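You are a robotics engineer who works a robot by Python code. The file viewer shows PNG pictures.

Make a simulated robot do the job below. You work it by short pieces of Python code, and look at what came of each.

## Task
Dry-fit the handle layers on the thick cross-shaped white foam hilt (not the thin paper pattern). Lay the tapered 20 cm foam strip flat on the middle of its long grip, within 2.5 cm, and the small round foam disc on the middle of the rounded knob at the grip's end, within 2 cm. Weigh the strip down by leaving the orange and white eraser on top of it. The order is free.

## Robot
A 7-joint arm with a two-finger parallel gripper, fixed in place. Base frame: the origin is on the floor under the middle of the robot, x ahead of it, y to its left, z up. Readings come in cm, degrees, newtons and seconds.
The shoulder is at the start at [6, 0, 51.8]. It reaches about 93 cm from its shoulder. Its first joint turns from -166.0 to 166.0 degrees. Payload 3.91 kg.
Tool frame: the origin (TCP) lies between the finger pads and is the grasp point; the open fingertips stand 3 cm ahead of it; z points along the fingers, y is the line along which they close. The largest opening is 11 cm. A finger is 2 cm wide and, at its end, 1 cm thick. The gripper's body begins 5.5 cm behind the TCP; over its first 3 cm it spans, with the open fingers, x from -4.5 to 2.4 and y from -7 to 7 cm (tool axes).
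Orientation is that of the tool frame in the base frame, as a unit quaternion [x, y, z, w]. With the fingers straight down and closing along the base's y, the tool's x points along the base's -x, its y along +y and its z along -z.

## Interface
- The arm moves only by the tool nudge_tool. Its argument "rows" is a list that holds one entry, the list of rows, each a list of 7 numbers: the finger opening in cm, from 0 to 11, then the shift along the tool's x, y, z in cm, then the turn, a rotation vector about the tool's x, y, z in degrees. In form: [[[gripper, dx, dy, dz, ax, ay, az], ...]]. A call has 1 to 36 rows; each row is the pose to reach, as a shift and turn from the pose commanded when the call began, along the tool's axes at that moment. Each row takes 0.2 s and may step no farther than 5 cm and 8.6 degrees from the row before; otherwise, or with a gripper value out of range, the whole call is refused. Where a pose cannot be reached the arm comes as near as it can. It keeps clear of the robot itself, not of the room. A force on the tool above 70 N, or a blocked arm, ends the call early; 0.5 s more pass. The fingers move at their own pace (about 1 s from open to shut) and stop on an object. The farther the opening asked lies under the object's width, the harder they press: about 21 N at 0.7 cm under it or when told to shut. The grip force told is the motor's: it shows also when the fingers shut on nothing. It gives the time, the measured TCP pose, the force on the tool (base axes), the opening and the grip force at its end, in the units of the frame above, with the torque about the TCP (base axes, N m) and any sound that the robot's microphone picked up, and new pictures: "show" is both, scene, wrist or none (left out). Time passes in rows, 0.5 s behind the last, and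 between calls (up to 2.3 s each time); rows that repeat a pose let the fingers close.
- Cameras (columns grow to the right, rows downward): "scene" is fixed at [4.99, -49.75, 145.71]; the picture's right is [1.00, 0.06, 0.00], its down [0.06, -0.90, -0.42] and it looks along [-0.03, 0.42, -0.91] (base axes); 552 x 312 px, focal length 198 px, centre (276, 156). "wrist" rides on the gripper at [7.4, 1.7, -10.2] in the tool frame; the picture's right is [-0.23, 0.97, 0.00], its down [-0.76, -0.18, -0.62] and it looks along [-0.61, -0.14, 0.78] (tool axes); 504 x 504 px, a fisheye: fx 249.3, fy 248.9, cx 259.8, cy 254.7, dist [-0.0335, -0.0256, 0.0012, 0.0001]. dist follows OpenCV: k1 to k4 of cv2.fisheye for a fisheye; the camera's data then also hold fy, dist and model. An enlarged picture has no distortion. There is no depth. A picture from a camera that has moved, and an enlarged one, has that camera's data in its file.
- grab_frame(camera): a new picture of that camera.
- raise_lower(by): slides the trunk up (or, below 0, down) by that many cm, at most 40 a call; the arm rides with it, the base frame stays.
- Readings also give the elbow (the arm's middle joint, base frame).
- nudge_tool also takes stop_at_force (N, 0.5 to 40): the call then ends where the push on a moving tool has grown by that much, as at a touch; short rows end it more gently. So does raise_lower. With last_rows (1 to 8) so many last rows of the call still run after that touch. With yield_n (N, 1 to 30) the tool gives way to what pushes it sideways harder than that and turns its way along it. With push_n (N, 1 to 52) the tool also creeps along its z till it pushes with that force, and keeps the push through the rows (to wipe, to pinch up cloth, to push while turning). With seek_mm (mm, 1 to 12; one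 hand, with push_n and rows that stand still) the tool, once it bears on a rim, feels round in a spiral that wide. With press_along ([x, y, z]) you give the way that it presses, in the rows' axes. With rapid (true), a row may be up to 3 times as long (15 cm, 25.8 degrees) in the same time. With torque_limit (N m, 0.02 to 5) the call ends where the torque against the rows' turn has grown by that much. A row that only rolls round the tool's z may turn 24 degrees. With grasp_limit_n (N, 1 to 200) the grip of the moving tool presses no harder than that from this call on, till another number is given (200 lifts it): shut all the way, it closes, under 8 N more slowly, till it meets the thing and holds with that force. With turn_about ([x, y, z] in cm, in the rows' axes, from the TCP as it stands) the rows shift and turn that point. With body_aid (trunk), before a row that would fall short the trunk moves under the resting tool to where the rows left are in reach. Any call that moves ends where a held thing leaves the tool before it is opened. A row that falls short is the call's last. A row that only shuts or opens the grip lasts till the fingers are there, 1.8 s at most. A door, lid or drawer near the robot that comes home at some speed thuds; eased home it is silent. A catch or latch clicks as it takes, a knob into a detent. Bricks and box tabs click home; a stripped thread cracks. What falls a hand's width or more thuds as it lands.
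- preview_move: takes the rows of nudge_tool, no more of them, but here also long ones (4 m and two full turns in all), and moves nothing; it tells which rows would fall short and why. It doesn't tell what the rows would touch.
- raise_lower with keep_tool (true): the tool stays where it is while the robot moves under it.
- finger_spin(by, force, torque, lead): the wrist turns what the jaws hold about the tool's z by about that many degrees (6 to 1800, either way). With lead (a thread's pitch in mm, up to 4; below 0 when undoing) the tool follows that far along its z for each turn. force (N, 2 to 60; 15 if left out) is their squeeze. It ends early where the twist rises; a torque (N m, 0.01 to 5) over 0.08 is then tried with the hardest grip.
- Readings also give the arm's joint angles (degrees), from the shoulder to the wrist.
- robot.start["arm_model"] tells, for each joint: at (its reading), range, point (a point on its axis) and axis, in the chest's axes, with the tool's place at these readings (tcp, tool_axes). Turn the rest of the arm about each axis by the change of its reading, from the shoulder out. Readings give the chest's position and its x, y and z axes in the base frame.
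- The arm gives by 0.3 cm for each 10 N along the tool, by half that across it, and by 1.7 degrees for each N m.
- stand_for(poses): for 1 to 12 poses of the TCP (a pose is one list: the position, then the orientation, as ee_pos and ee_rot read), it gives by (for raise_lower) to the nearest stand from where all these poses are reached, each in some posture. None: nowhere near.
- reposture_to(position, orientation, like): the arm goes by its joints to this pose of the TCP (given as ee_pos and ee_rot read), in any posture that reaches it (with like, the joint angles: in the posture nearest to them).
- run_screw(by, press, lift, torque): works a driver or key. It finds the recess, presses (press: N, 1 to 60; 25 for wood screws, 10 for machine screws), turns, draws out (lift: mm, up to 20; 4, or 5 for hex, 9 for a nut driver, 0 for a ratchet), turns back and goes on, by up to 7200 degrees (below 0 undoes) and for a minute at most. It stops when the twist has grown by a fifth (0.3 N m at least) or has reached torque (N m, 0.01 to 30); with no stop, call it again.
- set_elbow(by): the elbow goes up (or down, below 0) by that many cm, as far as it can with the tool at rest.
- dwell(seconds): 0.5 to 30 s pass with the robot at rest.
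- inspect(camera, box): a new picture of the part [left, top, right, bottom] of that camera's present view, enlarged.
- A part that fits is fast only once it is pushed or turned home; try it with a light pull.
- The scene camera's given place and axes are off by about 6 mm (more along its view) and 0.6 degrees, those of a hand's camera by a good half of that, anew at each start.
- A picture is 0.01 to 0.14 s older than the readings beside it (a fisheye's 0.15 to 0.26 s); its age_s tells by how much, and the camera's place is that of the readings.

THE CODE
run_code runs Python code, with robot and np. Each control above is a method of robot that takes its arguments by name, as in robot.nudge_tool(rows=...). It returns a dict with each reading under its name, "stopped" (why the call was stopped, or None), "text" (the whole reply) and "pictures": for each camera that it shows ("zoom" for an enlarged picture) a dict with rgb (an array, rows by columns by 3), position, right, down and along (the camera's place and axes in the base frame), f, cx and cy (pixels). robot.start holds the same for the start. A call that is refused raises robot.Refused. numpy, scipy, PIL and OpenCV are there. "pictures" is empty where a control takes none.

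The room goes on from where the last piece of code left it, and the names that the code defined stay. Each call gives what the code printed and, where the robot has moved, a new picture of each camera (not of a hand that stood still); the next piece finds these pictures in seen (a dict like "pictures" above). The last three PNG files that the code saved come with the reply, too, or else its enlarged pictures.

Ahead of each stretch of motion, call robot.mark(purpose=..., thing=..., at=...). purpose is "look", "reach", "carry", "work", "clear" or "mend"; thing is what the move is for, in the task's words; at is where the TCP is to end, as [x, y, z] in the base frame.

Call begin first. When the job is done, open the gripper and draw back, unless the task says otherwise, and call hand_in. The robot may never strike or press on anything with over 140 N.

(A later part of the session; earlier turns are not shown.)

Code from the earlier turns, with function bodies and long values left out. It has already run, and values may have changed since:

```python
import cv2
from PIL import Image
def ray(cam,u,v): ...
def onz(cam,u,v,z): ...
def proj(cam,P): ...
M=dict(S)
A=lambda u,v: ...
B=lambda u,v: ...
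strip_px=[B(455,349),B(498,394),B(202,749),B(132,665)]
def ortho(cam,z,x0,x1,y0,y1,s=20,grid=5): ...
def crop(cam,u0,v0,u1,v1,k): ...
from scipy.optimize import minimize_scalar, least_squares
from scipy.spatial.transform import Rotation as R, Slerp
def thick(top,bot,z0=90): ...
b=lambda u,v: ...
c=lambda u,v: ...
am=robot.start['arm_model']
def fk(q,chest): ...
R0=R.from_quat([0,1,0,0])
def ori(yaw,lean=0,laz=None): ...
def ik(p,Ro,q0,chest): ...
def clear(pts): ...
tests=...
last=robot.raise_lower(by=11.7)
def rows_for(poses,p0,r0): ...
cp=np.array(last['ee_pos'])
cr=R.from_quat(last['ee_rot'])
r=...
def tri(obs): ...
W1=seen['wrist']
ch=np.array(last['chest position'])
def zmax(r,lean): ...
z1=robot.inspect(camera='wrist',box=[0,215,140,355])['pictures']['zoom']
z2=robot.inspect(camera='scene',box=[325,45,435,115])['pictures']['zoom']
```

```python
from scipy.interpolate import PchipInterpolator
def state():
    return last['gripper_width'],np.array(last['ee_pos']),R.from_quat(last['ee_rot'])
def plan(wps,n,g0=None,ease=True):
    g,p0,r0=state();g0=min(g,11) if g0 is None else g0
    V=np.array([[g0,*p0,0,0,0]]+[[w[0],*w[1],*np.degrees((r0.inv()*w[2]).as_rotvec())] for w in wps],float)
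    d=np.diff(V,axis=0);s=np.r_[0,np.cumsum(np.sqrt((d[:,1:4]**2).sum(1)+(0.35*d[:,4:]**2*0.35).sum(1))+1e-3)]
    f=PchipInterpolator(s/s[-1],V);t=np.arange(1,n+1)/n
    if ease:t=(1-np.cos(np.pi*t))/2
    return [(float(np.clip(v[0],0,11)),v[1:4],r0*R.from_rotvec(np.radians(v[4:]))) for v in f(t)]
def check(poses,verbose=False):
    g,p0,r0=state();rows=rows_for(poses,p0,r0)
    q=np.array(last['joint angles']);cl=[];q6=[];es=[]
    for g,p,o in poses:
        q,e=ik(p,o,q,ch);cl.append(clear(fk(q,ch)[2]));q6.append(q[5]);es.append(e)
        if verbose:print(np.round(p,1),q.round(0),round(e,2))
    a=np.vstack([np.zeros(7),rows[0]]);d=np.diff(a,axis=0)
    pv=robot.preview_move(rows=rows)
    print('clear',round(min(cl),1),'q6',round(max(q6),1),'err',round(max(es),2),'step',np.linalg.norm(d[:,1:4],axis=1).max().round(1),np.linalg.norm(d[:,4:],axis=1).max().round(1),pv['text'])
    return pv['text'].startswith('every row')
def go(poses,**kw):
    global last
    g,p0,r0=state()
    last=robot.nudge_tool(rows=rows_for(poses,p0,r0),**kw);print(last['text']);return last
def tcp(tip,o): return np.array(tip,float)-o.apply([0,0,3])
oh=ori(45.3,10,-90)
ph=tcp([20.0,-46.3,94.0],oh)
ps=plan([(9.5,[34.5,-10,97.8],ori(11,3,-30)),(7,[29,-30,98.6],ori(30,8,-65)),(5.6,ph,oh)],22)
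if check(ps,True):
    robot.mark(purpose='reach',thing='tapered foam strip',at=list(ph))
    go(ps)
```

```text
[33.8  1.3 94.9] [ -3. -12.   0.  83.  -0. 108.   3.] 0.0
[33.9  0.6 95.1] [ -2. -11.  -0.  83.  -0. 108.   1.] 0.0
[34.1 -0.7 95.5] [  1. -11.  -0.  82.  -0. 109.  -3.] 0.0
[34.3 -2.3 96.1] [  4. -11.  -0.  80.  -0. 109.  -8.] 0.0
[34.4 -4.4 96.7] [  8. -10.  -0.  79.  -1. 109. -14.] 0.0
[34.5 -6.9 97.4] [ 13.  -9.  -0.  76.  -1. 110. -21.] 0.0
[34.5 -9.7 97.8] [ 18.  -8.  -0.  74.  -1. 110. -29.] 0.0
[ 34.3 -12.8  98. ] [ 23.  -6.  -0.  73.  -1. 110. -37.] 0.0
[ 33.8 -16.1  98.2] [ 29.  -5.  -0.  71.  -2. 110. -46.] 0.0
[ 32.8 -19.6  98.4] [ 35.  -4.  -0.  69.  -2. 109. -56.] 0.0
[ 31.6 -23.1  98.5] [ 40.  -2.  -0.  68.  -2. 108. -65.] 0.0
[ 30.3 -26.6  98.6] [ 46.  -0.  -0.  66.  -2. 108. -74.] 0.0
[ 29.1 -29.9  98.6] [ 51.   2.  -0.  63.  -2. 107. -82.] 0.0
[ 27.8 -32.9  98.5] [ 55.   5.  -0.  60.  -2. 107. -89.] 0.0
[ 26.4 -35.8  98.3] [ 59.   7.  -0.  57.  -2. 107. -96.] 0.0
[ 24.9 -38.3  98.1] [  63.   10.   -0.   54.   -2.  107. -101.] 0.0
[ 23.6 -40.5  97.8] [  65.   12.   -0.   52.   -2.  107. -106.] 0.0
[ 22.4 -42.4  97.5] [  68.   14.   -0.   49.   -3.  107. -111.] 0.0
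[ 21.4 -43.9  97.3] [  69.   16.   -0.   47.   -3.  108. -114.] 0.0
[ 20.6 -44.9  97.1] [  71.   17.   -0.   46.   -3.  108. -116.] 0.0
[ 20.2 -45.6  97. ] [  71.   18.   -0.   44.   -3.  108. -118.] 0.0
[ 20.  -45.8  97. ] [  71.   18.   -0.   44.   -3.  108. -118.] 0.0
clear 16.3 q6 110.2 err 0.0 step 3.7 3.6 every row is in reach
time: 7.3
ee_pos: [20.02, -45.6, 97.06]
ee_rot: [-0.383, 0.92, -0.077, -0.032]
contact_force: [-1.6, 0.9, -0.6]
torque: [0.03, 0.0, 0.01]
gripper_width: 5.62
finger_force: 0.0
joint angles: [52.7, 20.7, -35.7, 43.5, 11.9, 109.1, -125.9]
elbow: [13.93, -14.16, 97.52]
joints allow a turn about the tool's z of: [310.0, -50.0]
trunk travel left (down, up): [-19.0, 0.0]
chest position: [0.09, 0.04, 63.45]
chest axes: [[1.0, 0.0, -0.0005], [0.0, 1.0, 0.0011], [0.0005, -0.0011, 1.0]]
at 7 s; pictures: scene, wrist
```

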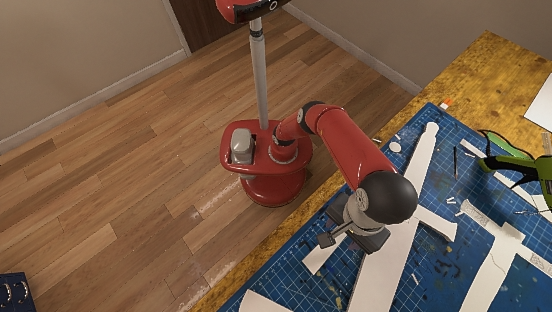

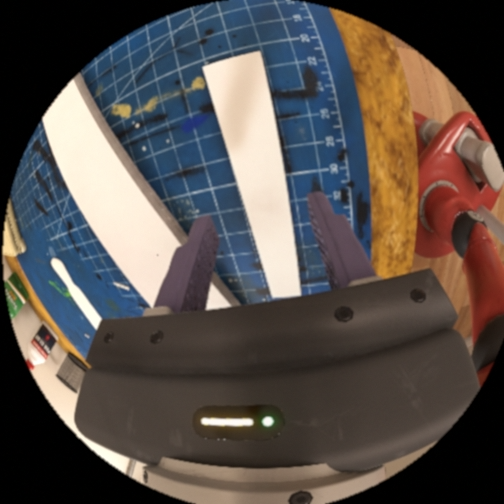

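```python
W2=seen['wrist']
Z2=robot.inspect(camera='wrist',box=[130,30,400,300])['pictures']['zoom']
print(tri([(M,*strip_px[2]),(W2,203.5,66.5)]),tri([(M,*strip_px[3]),(W2,260.5,51)]))
a_=ortho(M,90,6,32,-60,-34,22);b_=ortho(Z2,90,6,32,-60,-34,22)
Image.fromarray(np.hstack([a_,b_])).save('a.png')
def overlay(z_,pts=[],k=2):
    g,p,o=state()
    im=cv2.resize(z_['rgb'],None,fx=k,fy=k,interpolation=cv2.INTER_CUBIC)
    for P in list(pts)+[p+o.apply([x,y,3]) for x in(-1,1) for y in (-g/2,g/2)]:
        u=proj(z_,P)*k;cv2.circle(im,(int(u[0]),int(u[1])),3,(255,0,0),-1)
    return im
Image.fromarray(overlay(Z2,[onz(M,*p,90.5) for p in strip_px])).save('b.png')
# grid period in the wrist top view
def gridfit(cam,z,box):
    s=20;im=ortho(cam,z,*box,s,0).astype(np.float32)
    blue=cv2.erode(((im[...,2]>im[...,0]+8)).astype(np.uint8),np.ones((13,13)))
    g=im[...,1];h=np.clip(g-cv2.medianBlur(g.astype(np.uint8),11),0,60)*blue
    ys,xs=np.nonzero(h>6);w=h[ys,xs];X=box[0]+xs/s;Y=box[3]-ys/s
    out=[]
    for a0 in (45,135):
        best=max((abs((w*np.exp(2j*np.pi*(X*np.cos(np.radians(a))+Y*np.sin(np.radians(a)))/T)).sum()),T,a) for T in np.arange(1.85,2.15,.005) for a in np.arange(a0-2,a0+2.1,.25))
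        T=best[1];cz=cam['position'][2]
        out.append((round(T,3),best[2],round(cz-(cz-z)*2/T,2)))
    return out
print(gridfit(Z2,90,(6,30,-60,-38)),gridfit(M,90,(6,30,-60,-38)),gridfit(M,90,(35,62,-35,-3)))
```

```text
(array([ 13.87, -54.61,  92.34]), [0.22, 0.22]) (array([ 11.22, -51.9 ,  92.79]), [0.11, 0.11])
[(np.float64(2.07), np.float64(45.25), np.float64(90.6)), (np.float64(2.03), np.float64(135.25), np.float64(90.26))] [(np.float64(2.005), np.float64(45.25), np.float64(90.14)), (np.float64(1.99), np.float64(135.5), np.float64(89.72))] [(np.float64(1.99), np.float64(45.0), np.float64(89.72)), (np.float64(1.995), np.float64(135.5), np.float64(89.86))]
at 7 s; pictures: a.png, b.png
```

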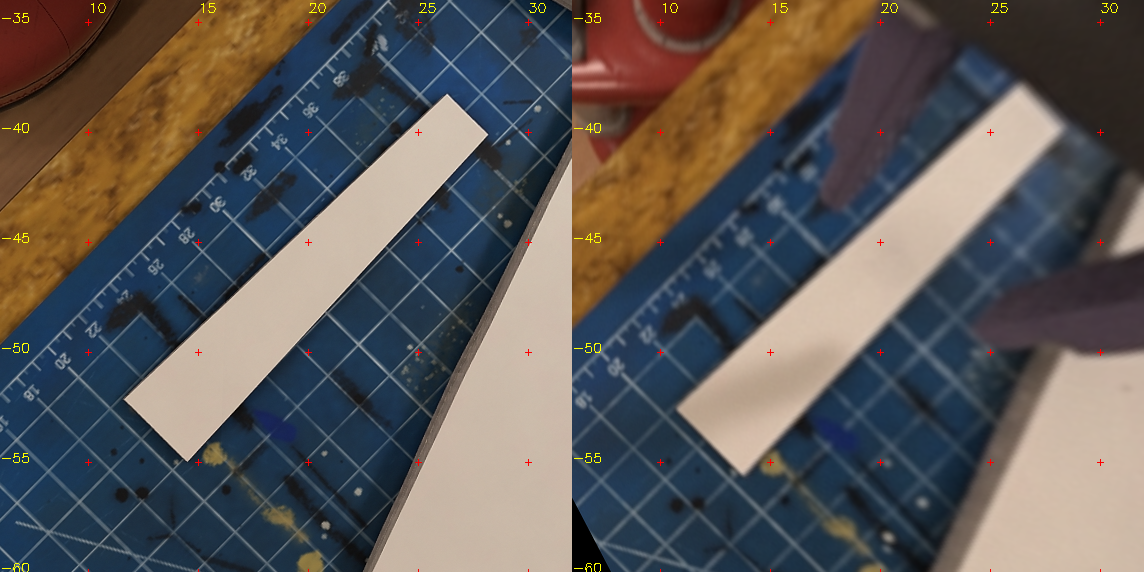

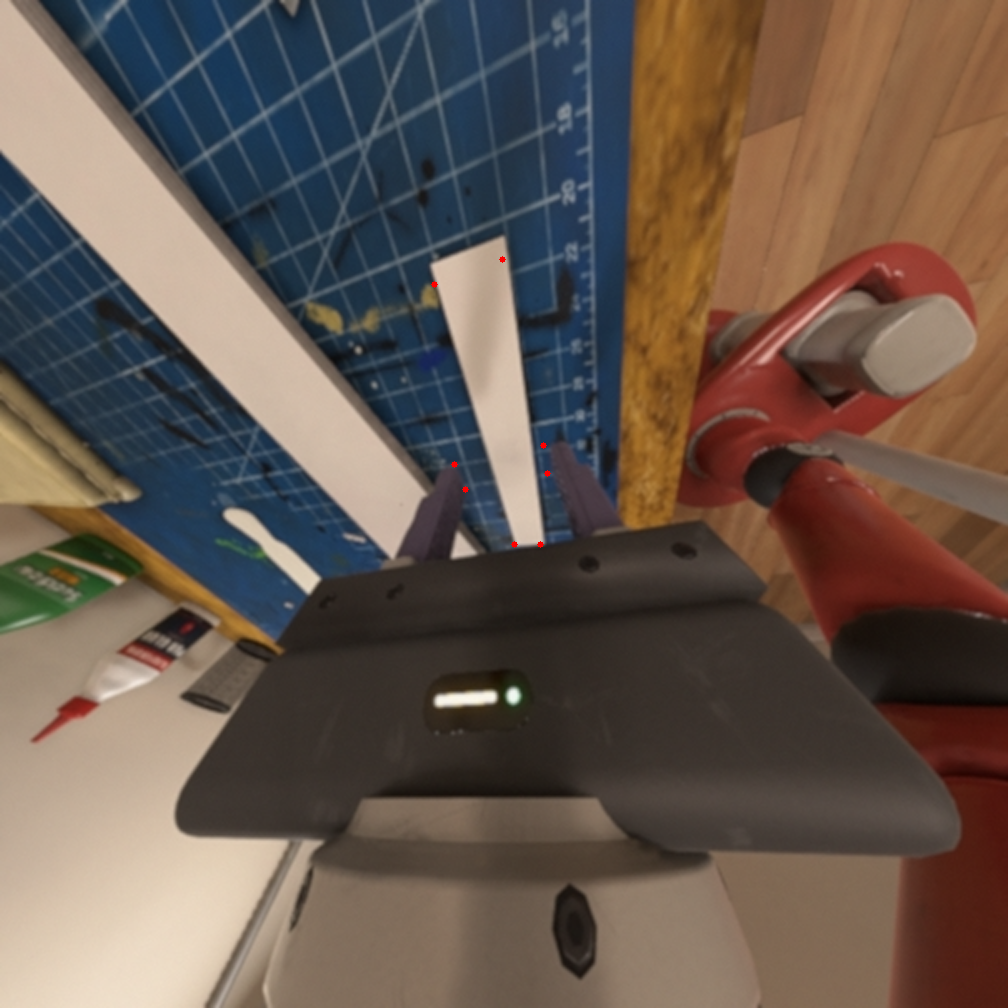

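```python
og=ori(45.3,-4)
xy=[19.75,-46.65]
ps=plan([(5.6,tcp(xy+[91.0],og),og)],8,g0=5.6)
ps+=[(5.6,tcp(xy+[z],og),og) for z in np.arange(90.9,89.65,-0.1)]
if check(ps):
    robot.mark(purpose='reach',thing='tapered foam strip',at=list(tcp(xy+[90.3],og)))
    go(ps,stop_at_force=3)
```

```text
clear 13.6 q6 112.6 err 0.0 step 0.6 1.4 every row is in reach
time: 11.1
ee_pos: [20.03, -46.71, 93.32]
ee_rot: [-0.386, 0.922, -0.015, -0.034]
contact_force: [0.1, 0.6, -0.7]
torque: [0.03, 0.04, 0.0]
gripper_width: 5.62
finger_force: 0.0
joint angles: [54.0, 24.2, -35.1, 44.8, 11.3, 111.7, -127.3]
elbow: [14.86, -16.11, 96.35]
joints allow a turn about the tool's z of: [310.0, -50.0]
trunk travel left (down, up): [-19.0, 0.0]
chest position: [0.1, 0.02, 63.44]
chest axes: [[1.0, 0.0, -0.0006], [0.0, 1.0, 0.0014], [0.0006, -0.0014, 1.0]]
stopped in row 16: the force on the tool changed by as much as was asked; the commanded pose now lies on the row's line, as far along as the tool got
at 11 s; pictures: scene, wrist
```

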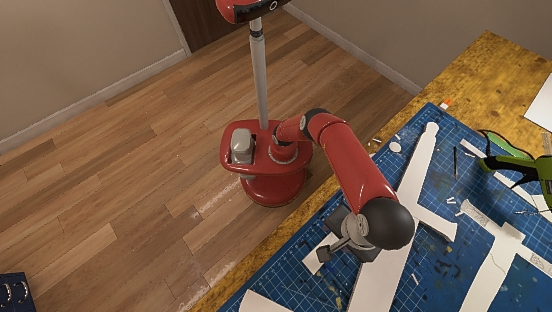

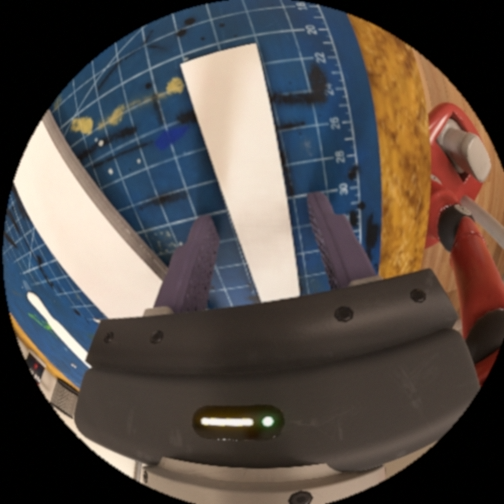

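```python
W3=seen['wrist']
Z3=robot.inspect(camera='wrist',box=[190,140,340,290])['pictures']['zoom']
print(gridfit(W3,90,(6,26,-60,-42)))
Image.fromarray(overlay(Z3)).save('a.png')
g,p,o=state();print([ (p+o.apply([x,y,3])).round(2) for x in(-1,1) for y in (-g/2,g/2)])
Image.fromarray(ortho(W3,90.7,6,32,-60,-34,30)).save('b.png')
```

```text
[(np.float64(2.1), np.float64(45.0), np.float64(90.67)), (np.float64(2.075), np.float64(134.75), np.float64(90.51))]
[array([ 22.58, -48.13,  90.26]), array([ 18.57, -44.19,  90.25]), array([ 21.18, -49.55,  90.41]), array([ 17.17, -45.61,  90.4 ])]
at 11 s; pictures: a.png, b.png
```

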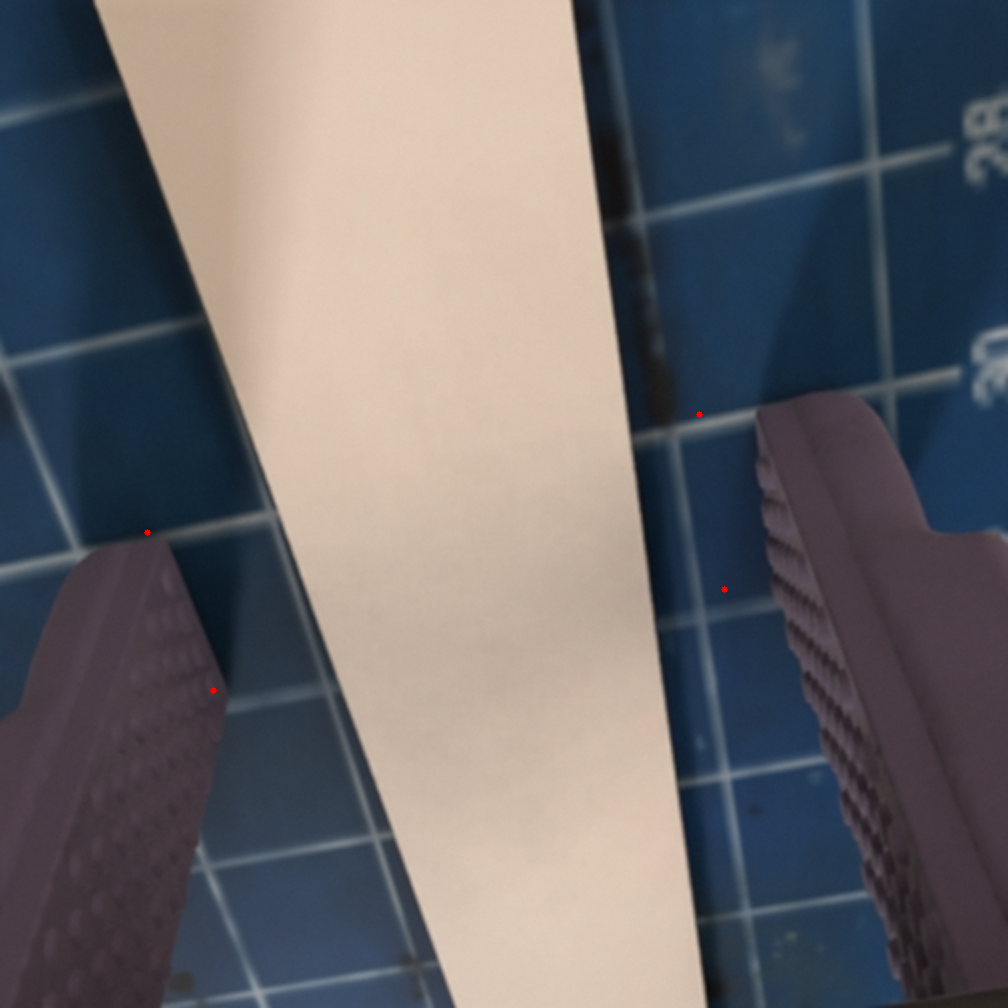

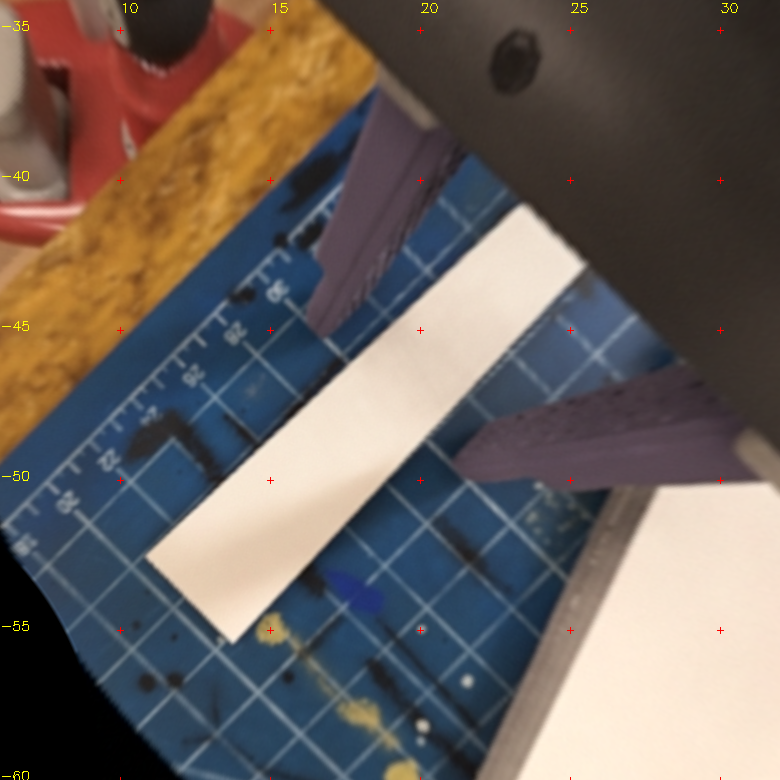

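```python
g,p,o=state()
robot.mark(purpose='reach',thing='tapered foam strip',at=list(p))
go([(0,p+[0,0,0.04],o)],grasp_limit_n=8)
W4=robot.grab_frame(camera='wrist')['pictures']['wrist']
Image.fromarray(ortho(W4,90.9,6,32,-60,-34,30)).save('b.png')
# outline of the hilt (scene camera's own scale: mat at 89.95)
hp=[onz(M,*q_,91.3) for q_ in (B(699,254),B(821,321),b(172,903),b(395,1002),b(372,662))]
print(np.round(hp,2))
gb=(hp[0]+hp[1])/2;gn=(hp[2]+hp[3])/2
print('grip mid',(gb+gn)/2,np.linalg.norm(gn-gb),np.degrees(np.arctan2(*(gn-gb)[1::-1])),'knob',(gn+hp[4])/2)
```

```text
time: 12.8
ee_pos: [19.78, -46.63, 93.53]
ee_rot: [-0.387, 0.921, -0.013, -0.035]
contact_force: [0.7, 0.3, 1.2]
torque: [-0.01, 0.04, 0.01]
gripper_width: 3.31
finger_force: 7.3
joint angles: [54.1, 24.3, -35.1, 44.5, 11.2, 111.9, -127.4]
elbow: [14.91, -15.82, 96.23]
joints allow a turn about the tool's z of: [310.0, -50.0]
trunk travel left (down, up): [-19.0, 0.0]
chest position: [0.1, 0.02, 63.45]
chest axes: [[1.0, 0.0, -0.0006], [0.0, 1.0, 0.0014], [0.0006, -0.0014, 1.0]]
[[ 37.65 -33.39  91.3 ]
 [ 42.59 -36.17  91.3 ]
 [ 50.72 -12.9   91.3 ]
 [ 53.28 -14.27  91.3 ]
 [ 54.45  -8.78  91.3 ]]
grip mid [ 46.06180496 -24.18205128  91.3       ] 24.29724168544449 60.73134696705376 knob [ 53.22359038 -11.18346603  91.3       ]
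at 13 s; pictures: scene, wrist, b.png
```

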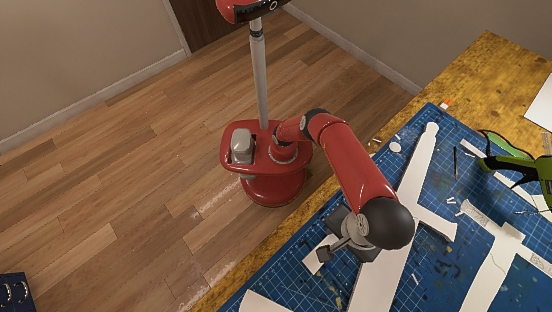

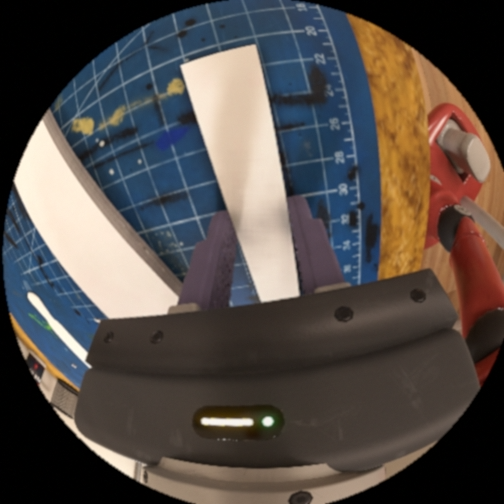

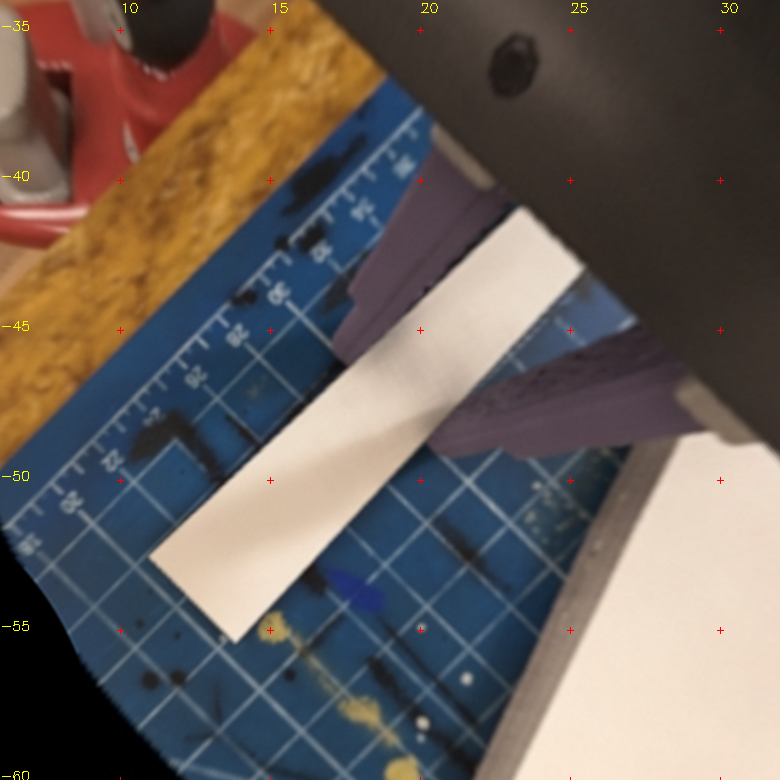

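```python
def relmove(Wa,Wb,z,box):
    s=30;a=ortho(Wa,z,*box,s,0);Wc=dict(Wa);Wc['rgb']=Wb['rgb'];b_=ortho(Wc,z,*box,s,0)
    m=cv2.erode(((a[...,2].astype(int)>a[...,0].astype(int)+8)&(b_[...,2].astype(int)>b_[...,0].astype(int)+8)&(b_[...,1]>b_[...,0])).astype(np.uint8),np.ones((21,21)))
    ga=cv2.cvtColor(a,cv2.COLOR_RGB2GRAY);gb_=cv2.cvtColor(b_,cv2.COLOR_RGB2GRAY)
    p0=cv2.goodFeaturesToTrack(ga,200,.03,15,mask=m);p1,st,_=cv2.calcOpticalFlowPyrLK(ga,gb_,p0,None,winSize=(25,25),maxLevel=1)
    w=lambda p:np.c_[box[0]+p[:,0,0]/s,box[3]-p[:,0,1]/s,np.full(len(p),z)]
    P0,P1=w(p0),w(p1);uv=proj(Wa,P1)
    f=lambda x:(proj(Wa,R.from_rotvec(x[3:]).inv().apply(P0-Wa['position']-x[:3])+Wa['position'])-uv).ravel()
    r=least_squares(f,np.zeros(6),loss='soft_l1',f_scale=.2);return r.x[:3].round(2),np.degrees(r.x[3:]).round(2),len(P0),np.median(abs(r.fun))
print(relmove(W3,W4,90.4,(4,28,-62,-40)))
Z4=robot.inspect(camera='wrist',box=[205,160,325,280])['pictures']['zoom']
Image.fromarray(overlay(Z4)).save('a.png')
```

```text
(array([-0.02, -0.02,  0.1 ]), array([-0.05,  0.09, -0.02]), 166, np.float64(0.10371827978292458))
at 13 s; pictures: a.png
```

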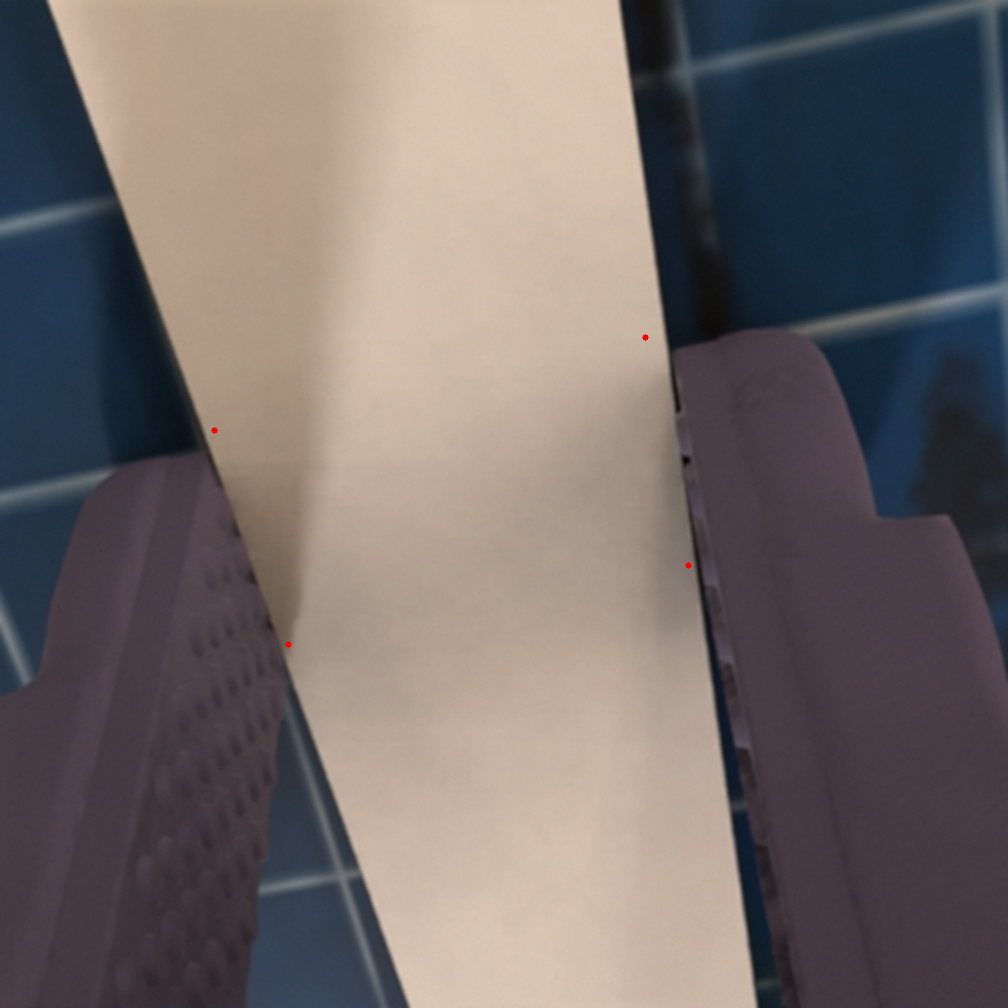

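```python
g,p,o=state();o_grasp=o;tip0=p+o.apply([0,0,3])
def lean(deg,az): return R.from_rotvec(np.radians(deg)*np.array([np.sin(np.radians(az)),-np.cos(np.radians(az)),0]))
def so(yaw,roll): return lean(roll,yaw-90)*R.from_euler('z',yaw-45.3,degrees=True)*o_grasp
def wp(g,tip,o): return (g,tcp(tip,o),o)
w=[wp(0,tip0+[0.3,0.7,2.9],so(45.3,7)),wp(0,[25,-41.5,94.5],so(48,8)),wp(0,[40,-29,94.5],so(58,7)),wp(0,[45.87,-24.53,93.2],so(60.7,6))]
ps=plan(w,24,g0=0)
if check(ps,True):
    robot.mark(purpose='carry',thing='tapered foam strip',at=list(w[-1][1]))
    go(ps)
```

```text
[ 19.8 -46.6  93.7] [  72.   22.   -1.   44.   -4.  111. -119.] 0.0
[ 19.8 -46.5  94.1] [  72.   22.   -0.   44.   -3.  111. -119.] 0.0
[ 19.8 -46.4  94.9] [  72.   21.    0.   44.   -2.  110. -119.] 0.0
[ 19.8 -46.1  95.8] [  73.   20.    0.   44.   -1.  109. -118.] 0.0
[ 19.8 -45.7  96.4] [  73.   19.    0.   45.   -1.  109. -118.] 0.0
[ 20.4 -44.9  96.8] [  72.   17.    0.   46.   -0.  108. -118.] 0.0
[ 21.8 -43.6  97.2] [  70.   16.    0.   47.   -1.  108. -116.] 0.0
[ 23.7 -42.   97.4] [  67.   15.    0.   49.   -1.  108. -114.] 0.0
[ 25.5 -40.5  97.5] [  64.   13.    0.   51.   -1.  107. -112.] 0.0
[ 27.3 -38.9  97.5] [  61.   12.    0.   52.   -2.  107. -111.] 0.0
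[ 29.1 -37.4  97.5] [  57.   12.    0.   53.   -2.  107. -109.] 0.0
[ 31.  -35.8  97.5] [  54.   11.    0.   54.   -2.  107. -107.] 0.0
[ 32.9 -34.2  97.5] [  51.   11.    0.   54.   -3.  107. -105.] 0.0
[ 34.7 -32.7  97.5] [  47.   11.    0.   53.   -3.  107. -103.] 0.0
[ 36.6 -31.2  97.5] [  44.   12.    0.   53.   -3.  108. -101.] 0.0
[ 38.3 -29.8  97.5] [ 41.  12.   0.  52.  -3. 108. -99.] 0.0
[ 39.9 -28.6  97.5] [ 38.  13.   0.  50.  -4. 109. -98.] 0.0
[ 41.3 -27.4  97.3] [ 36.  14.   0.  49.  -4. 109. -96.] 0.0
[ 42.6 -26.5  97.1] [ 34.  15.   0.  49.  -4. 109. -95.] 0.0
[ 43.7 -25.7  96.8] [ 32.  16.   0.  48.  -4. 110. -94.] 0.0
[ 44.6 -25.   96.5] [ 31.  17.   0.  48.  -4. 110. -93.] 0.0
[ 45.2 -24.6  96.3] [ 30.  17.   0.  47.  -5. 110. -92.] 0.0
[ 45.6 -24.3  96.2] [ 29.  17.   0.  47.  -5. 110. -92.] 0.0
[ 45.7 -24.2  96.2] [ 29.  18.   0.  47.  -5. 110. -92.] 0.0
clear 13.8 q6 111.3 err 0.0 step 2.5 2.2 every row is in reach
time: 18.6
ee_pos: [45.71, -24.38, 96.2]
ee_rot: [-0.504, 0.861, -0.068, -0.005]
contact_force: [0.1, -0.9, -0.2]
torque: [0.02, 0.01, 0.0]
gripper_width: 3.31
finger_force: 7.3
joint angles: [17.9, 17.8, -20.0, 46.9, 2.6, 109.2, -96.2]
elbow: [19.69, -5.76, 98.04]
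joints allow a turn about the tool's z of: [280.0, -80.0]
trunk travel left (down, up): [-19.0, 0.0]
chest position: [0.11, -0.14, 63.5]
chest axes: [[1.0, 0.0, -0.0017], [0.0, 1.0, 0.0001], [0.0017, -0.0001, 1.0]]
at 19 s; pictures: scene, wrist
```

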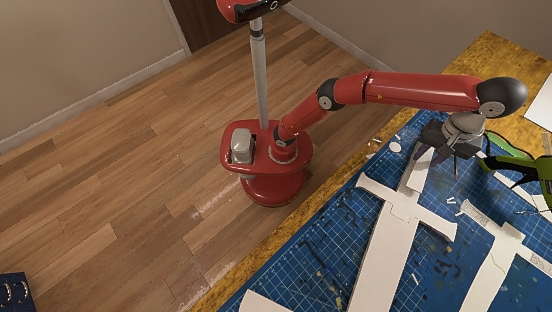

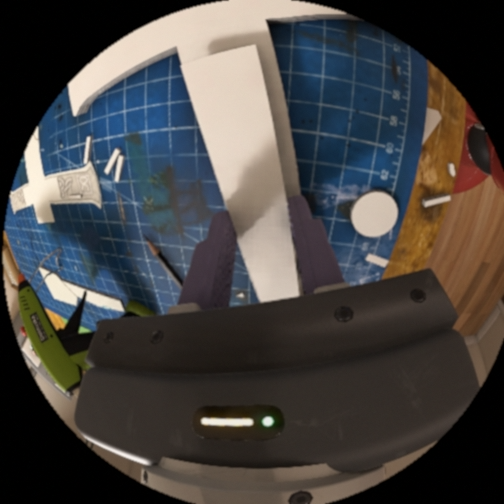

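```python
W5=seen['wrist']
print(gridfit(W5,90.4,(30,56,-36,-14)))
Image.fromarray(np.hstack([ortho(M,91.3,30,58,-40,-8,22),ortho(W5,91.9,30,58,-40,-8,22)])).save('a.png')
print('strip corners',onz(W5,182,65,93.5),onz(W5,257,45,93.9))
print('grip base',onz(W5,177,46,91.9),onz(W5,266,19,91.9), 'disc',onz(W5,375,213,91.0))
z=robot.inspect(camera='scene',box=[375,130,467,205])['pictures']['zoom']
Image.fromarray(overlay(z)).save('b.png')
```

```text
[(np.float64(2.025), np.float64(45.0), np.float64(90.6)), (np.float64(2.015), np.float64(134.75), np.float64(90.52))]
strip corners [ 42.5280269  -34.65958075  93.5       ] [ 39.01191927 -32.33226659  93.9       ]
grip base [ 42.0284277  -36.84185684  91.9       ] [ 37.05837434 -34.11761531  91.9       ] disc [ 40.03964135 -19.27381197  91.        ]
at 19 s; pictures: a.png, b.png
```

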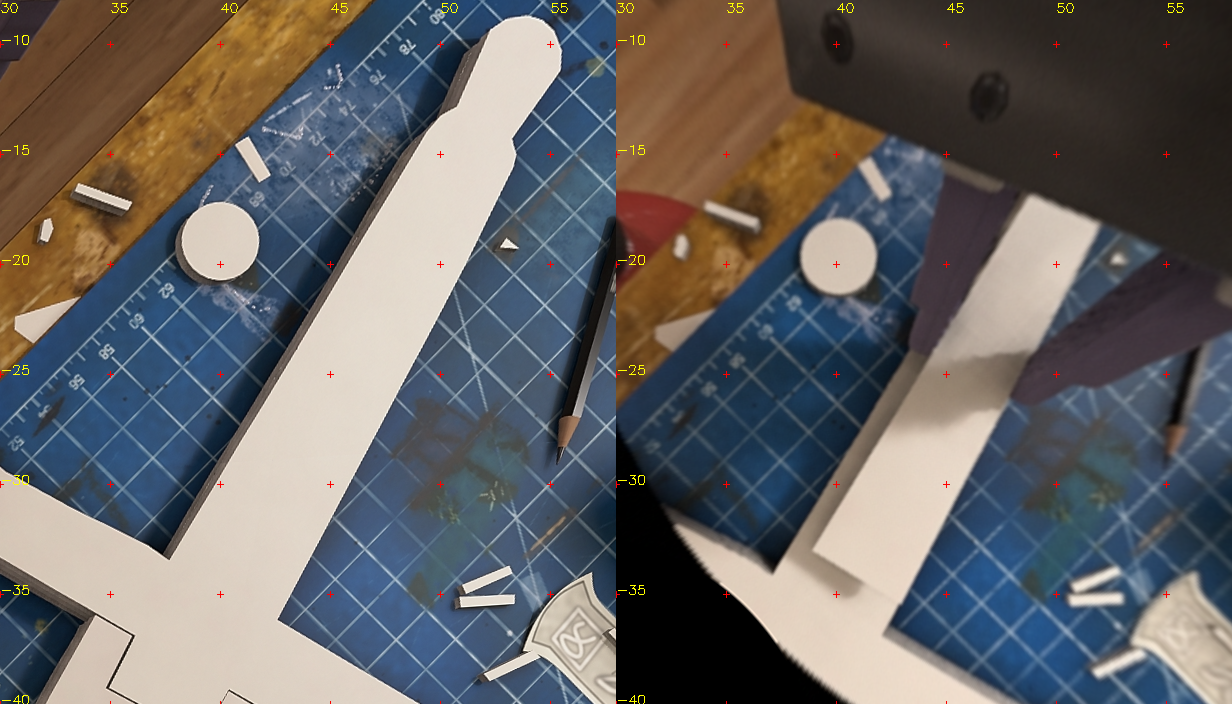

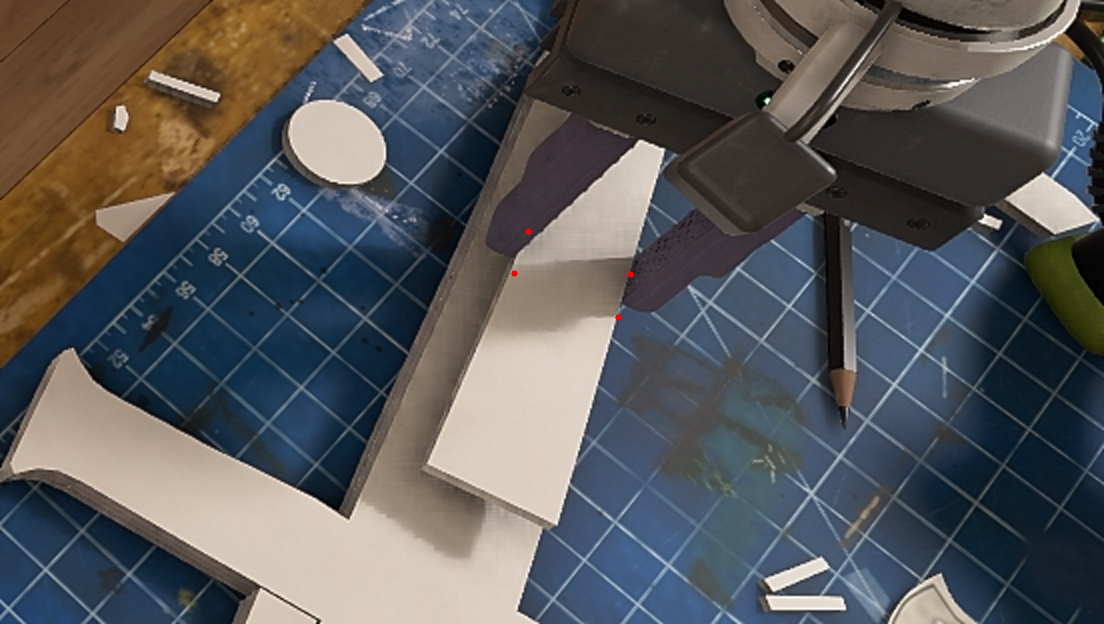

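```python
op=so(60.7,2.2);xy=[45.8,-24.7]
ps=plan([wp(0,xy+[92.35],so(60.7,3))],4,g0=0)
ps+=[wp(0,xy+[z],so(60.7,max(2,3-(92.35-z)*2.5))) for z in np.arange(92.25,91.3,-0.1)]
if check(ps):
    robot.mark(purpose='carry',thing='tapered foam strip',at=list(tcp(xy+[91.8],op)))
    go(ps,stop_at_force=2.5)
z=robot.inspect(camera='scene',box=[375,130,467,205])['pictures']['zoom']
Image.fromarray(overlay(z)).save('b.png')
```

```text
clear 14.3 q6 112.7 err 0.0 step 0.3 1.3 every row is in reach
time: 21.1
ee_pos: [45.94, -24.53, 94.96]
ee_rot: [-0.506, 0.862, -0.03, -0.027]
contact_force: [0.1, 0.9, -1.3]
torque: [0.02, 0.04, 0.02]
gripper_width: 3.31
finger_force: 7.5
joint angles: [19.0, 20.7, -19.8, 44.9, 3.1, 113.4, -96.9]
elbow: [21.17, -6.59, 97.23]
joints allow a turn about the tool's z of: [280.0, -80.0]
trunk travel left (down, up): [-19.0, 0.0]
chest position: [0.11, -0.14, 63.5]
chest axes: [[1.0, 0.0, -0.0018], [0.0, 1.0, 0.0001], [0.0018, -0.0001, 1.0]]
stopped in row 10: the force on the tool changed by as much as was asked; the commanded pose now lies on the row's line, as far along as the tool got
at 21 s; pictures: scene, wrist, b.png
```

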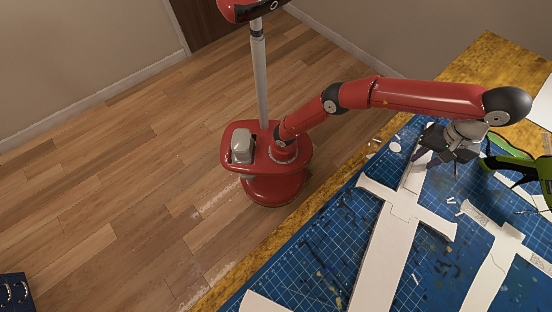

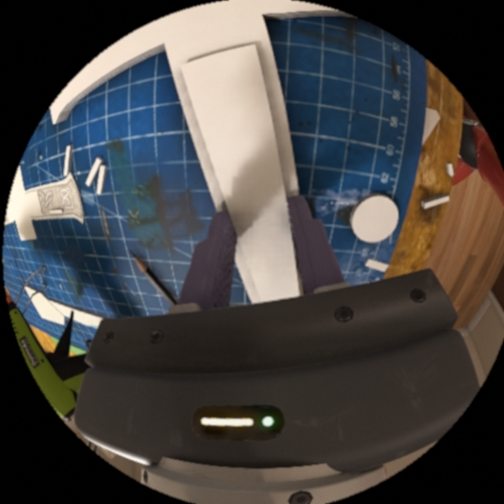

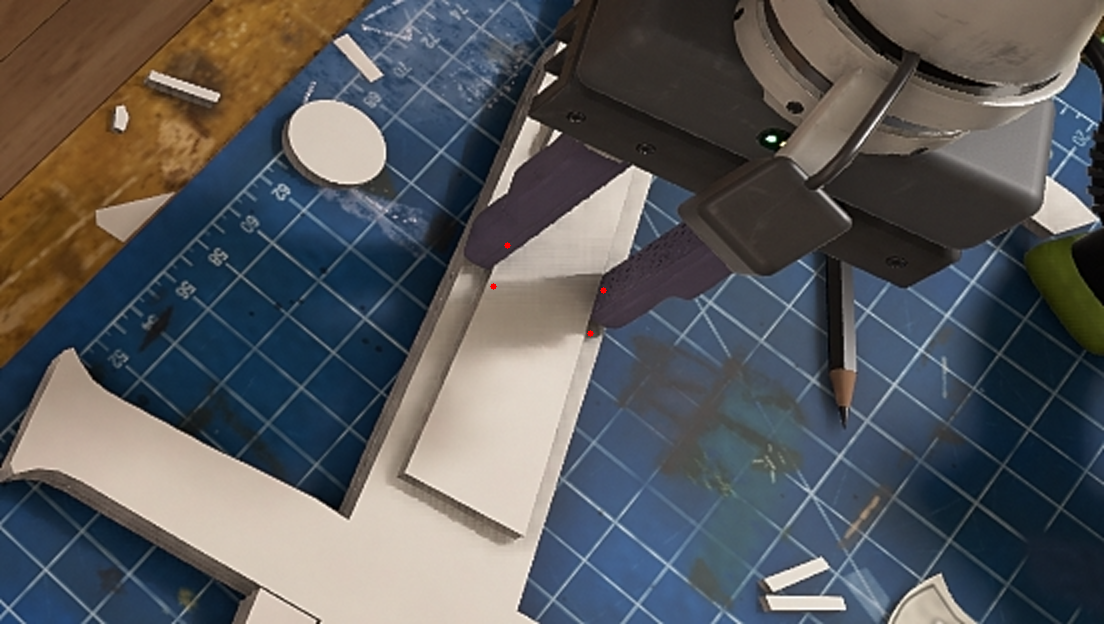

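```python
g,p,o=state();tip0=p+o.apply([0,0,3]);print(tip0)
robot.mark(purpose='clear',thing='tapered foam strip',at=list(p))
go([(5.3,p,o)])
od=ori(32,2)
w=[wp(5.3,tip0+[-0.2,0.1,2.0],so(60.2,6)),wp(5.3,[42.3,-20.9,94.2],ori(42,5,-10)),wp(5.3,[40.4,-19.0,92.6],od)]
ps=plan(w,15,g0=5.3)
if check(ps):
    robot.mark(purpose='reach',thing='small round foam disc',at=list(w[-1][1]))
    go(ps)
W6=robot.grab_frame(camera='wrist')['pictures']['wrist']
Image.fromarray(ortho(W6,91.0,28,54,-38,-10,30)).save('a.png')
z=robot.inspect(camera='scene',box=[365,120,457,200])['pictures']['zoom']
Image.fromarray(overlay(z)).save('b.png')
```

```text
[ 45.89147041 -24.76696399  91.96976708]
time: 21.8
ee_pos: [45.92, -24.44, 94.97]
ee_rot: [-0.506, 0.862, -0.03, -0.027]
contact_force: [0.3, -0.1, 1.3]
mean force: [0.13, -0.29, 1.08]
torque: [0.03, 0.02, -0.03]
gripper_width: 5.28
finger_force: 0.1
joint angles: [19.0, 21.0, -19.7, 44.5, 3.2, 113.6, -96.8]
elbow: [21.38, -6.78, 97.21]
joints allow a turn about the tool's z of: [280.0, -80.0]
trunk travel left (down, up): [-19.0, 0.0]
chest position: [0.11, -0.13, 63.5]
chest axes: [[1.0, 0.0, -0.0018], [0.0, 1.0, 0.0001], [0.0018, -0.0001, 1.0]]
clear 14.1 q6 113.4 err 0.0 step 1.2 4.8 every row is in reach
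time: 25.3
ee_pos: [40.42, -19.07, 95.6]
ee_rot: [-0.273, 0.962, 0.004, 0.018]
contact_force: [0.6, -0.3, -0.4]
torque: [0.02, 0.0, 0.04]
gripper_width: 5.29
finger_force: 0.0
joint angles: [12.7, 6.7, -20.5, 62.9, 4.5, 109.8, -63.3]
elbow: [13.25, -2.97, 100.19]
joints allow a turn about the tool's z of: [240.0, -110.0]
trunk travel left (down, up): [-19.0, 0.0]
chest position: [0.07, -0.12, 63.5]
chest axes: [[1.0, 0.0, -0.0011], [0.0, 1.0, -0.0002], [0.0011, 0.0002, 1.0]]
at 25 s; pictures: scene, wrist, a.png, b.png
```

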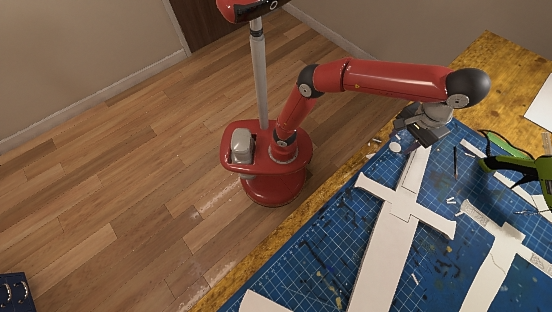

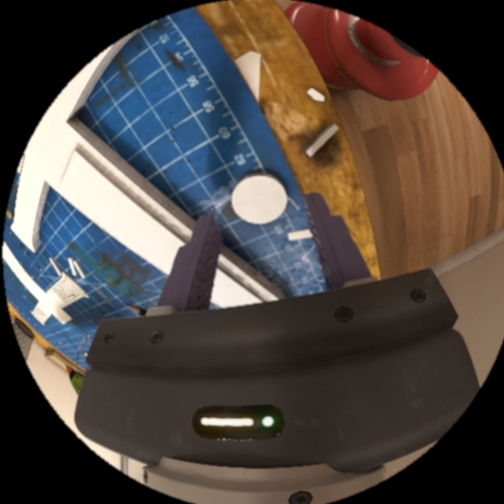

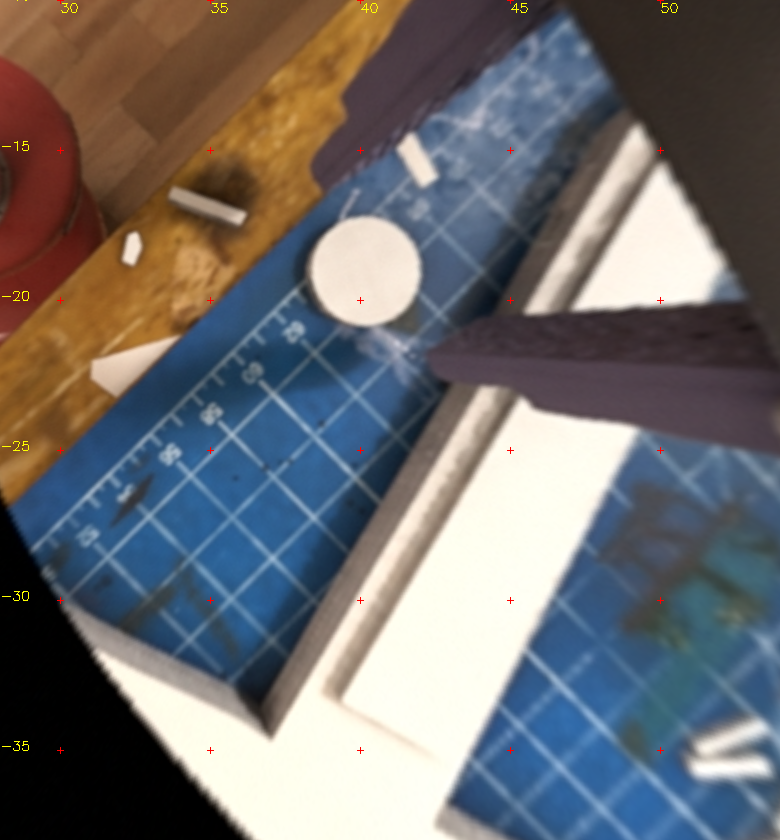

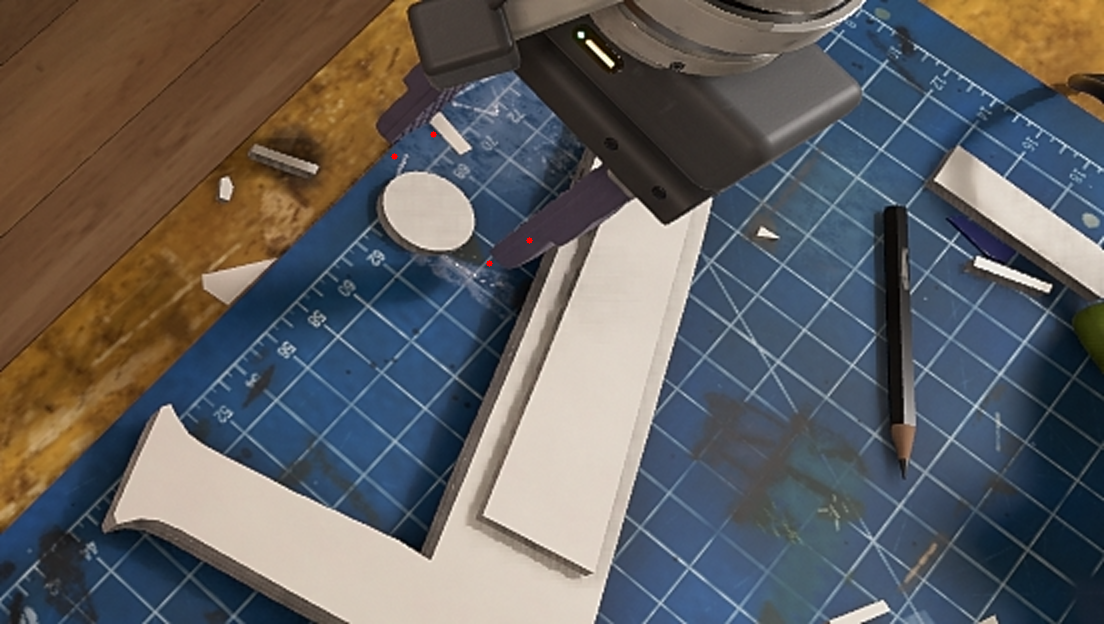

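```python
xy=[40.35,-19.05]
ps=plan([wp(5.3,xy+[90.75],od)],6,g0=5.3)
ps+=[wp(5.3,xy+[z],od) for z in np.arange(90.65,89.85,-0.1)]
if check(ps):
    robot.mark(purpose='reach',thing='small round foam disc',at=list(tcp(xy+[90.35],od)))
    go(ps,stop_at_force=3)
    if last['stopped'] and last['ee_pos'][2]<93.55:
        g,p,o=state();go([(0,p,o)],grasp_limit_n=8)
Z=robot.inspect(camera='wrist',box=[190,140,340,290])['pictures']['zoom']
Image.fromarray(overlay(Z)).save('a.png')
```

```text
clear 19.0 q6 109.3 err 0.0 step 0.5 0.1 every row is in reach
time: 28.2
ee_pos: [40.17, -19.04, 93.35]
ee_rot: [-0.278, 0.96, 0.005, 0.016]
contact_force: [-0.5, 0.8, 0.0]
torque: [0.01, 0.01, 0.01]
gripper_width: 5.29
finger_force: 0.0
joint angles: [12.1, 4.5, -20.1, 69.4, 3.5, 105.4, -63.5]
elbow: [12.33, -2.62, 100.49]
joints allow a turn about the tool's z of: [230.0, -110.0]
trunk travel left (down, up): [-19.0, 0.0]
chest position: [0.07, -0.12, 63.5]
chest axes: [[1.0, 0.0, -0.0011], [0.0, 1.0, -0.0002], [0.0011, 0.0002, 1.0]]
stopped in row 12: the force on the tool changed by as much as was asked; the commanded pose now lies on the row's line, as far along as the tool got
time: 29.6
ee_pos: [40.21, -19.05, 93.35]
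ee_rot: [-0.278, 0.96, 0.005, 0.016]
contact_force: [0.1, 1.2, -0.2]
mean force: [0.26, 0.08, 0.51]
torque: [-0.02, -0.02, 0.02]
gripper_width: 3.5
finger_force: 7.3
joint angles: [12.1, 4.6, -20.1, 69.3, 3.5, 105.5, -63.5]
elbow: [12.07, -2.51, 100.43]
joints allow a turn about the tool's z of: [230.0, -110.0]
trunk travel left (down, up): [-19.0, 0.0]
chest position: [0.08, -0.12, 63.5]
chest axes: [[1.0, 0.0, -0.0012], [0.0, 1.0, -0.0002], [0.0012, 0.0002, 1.0]]
at 30 s; pictures: scene, wrist, a.png
```

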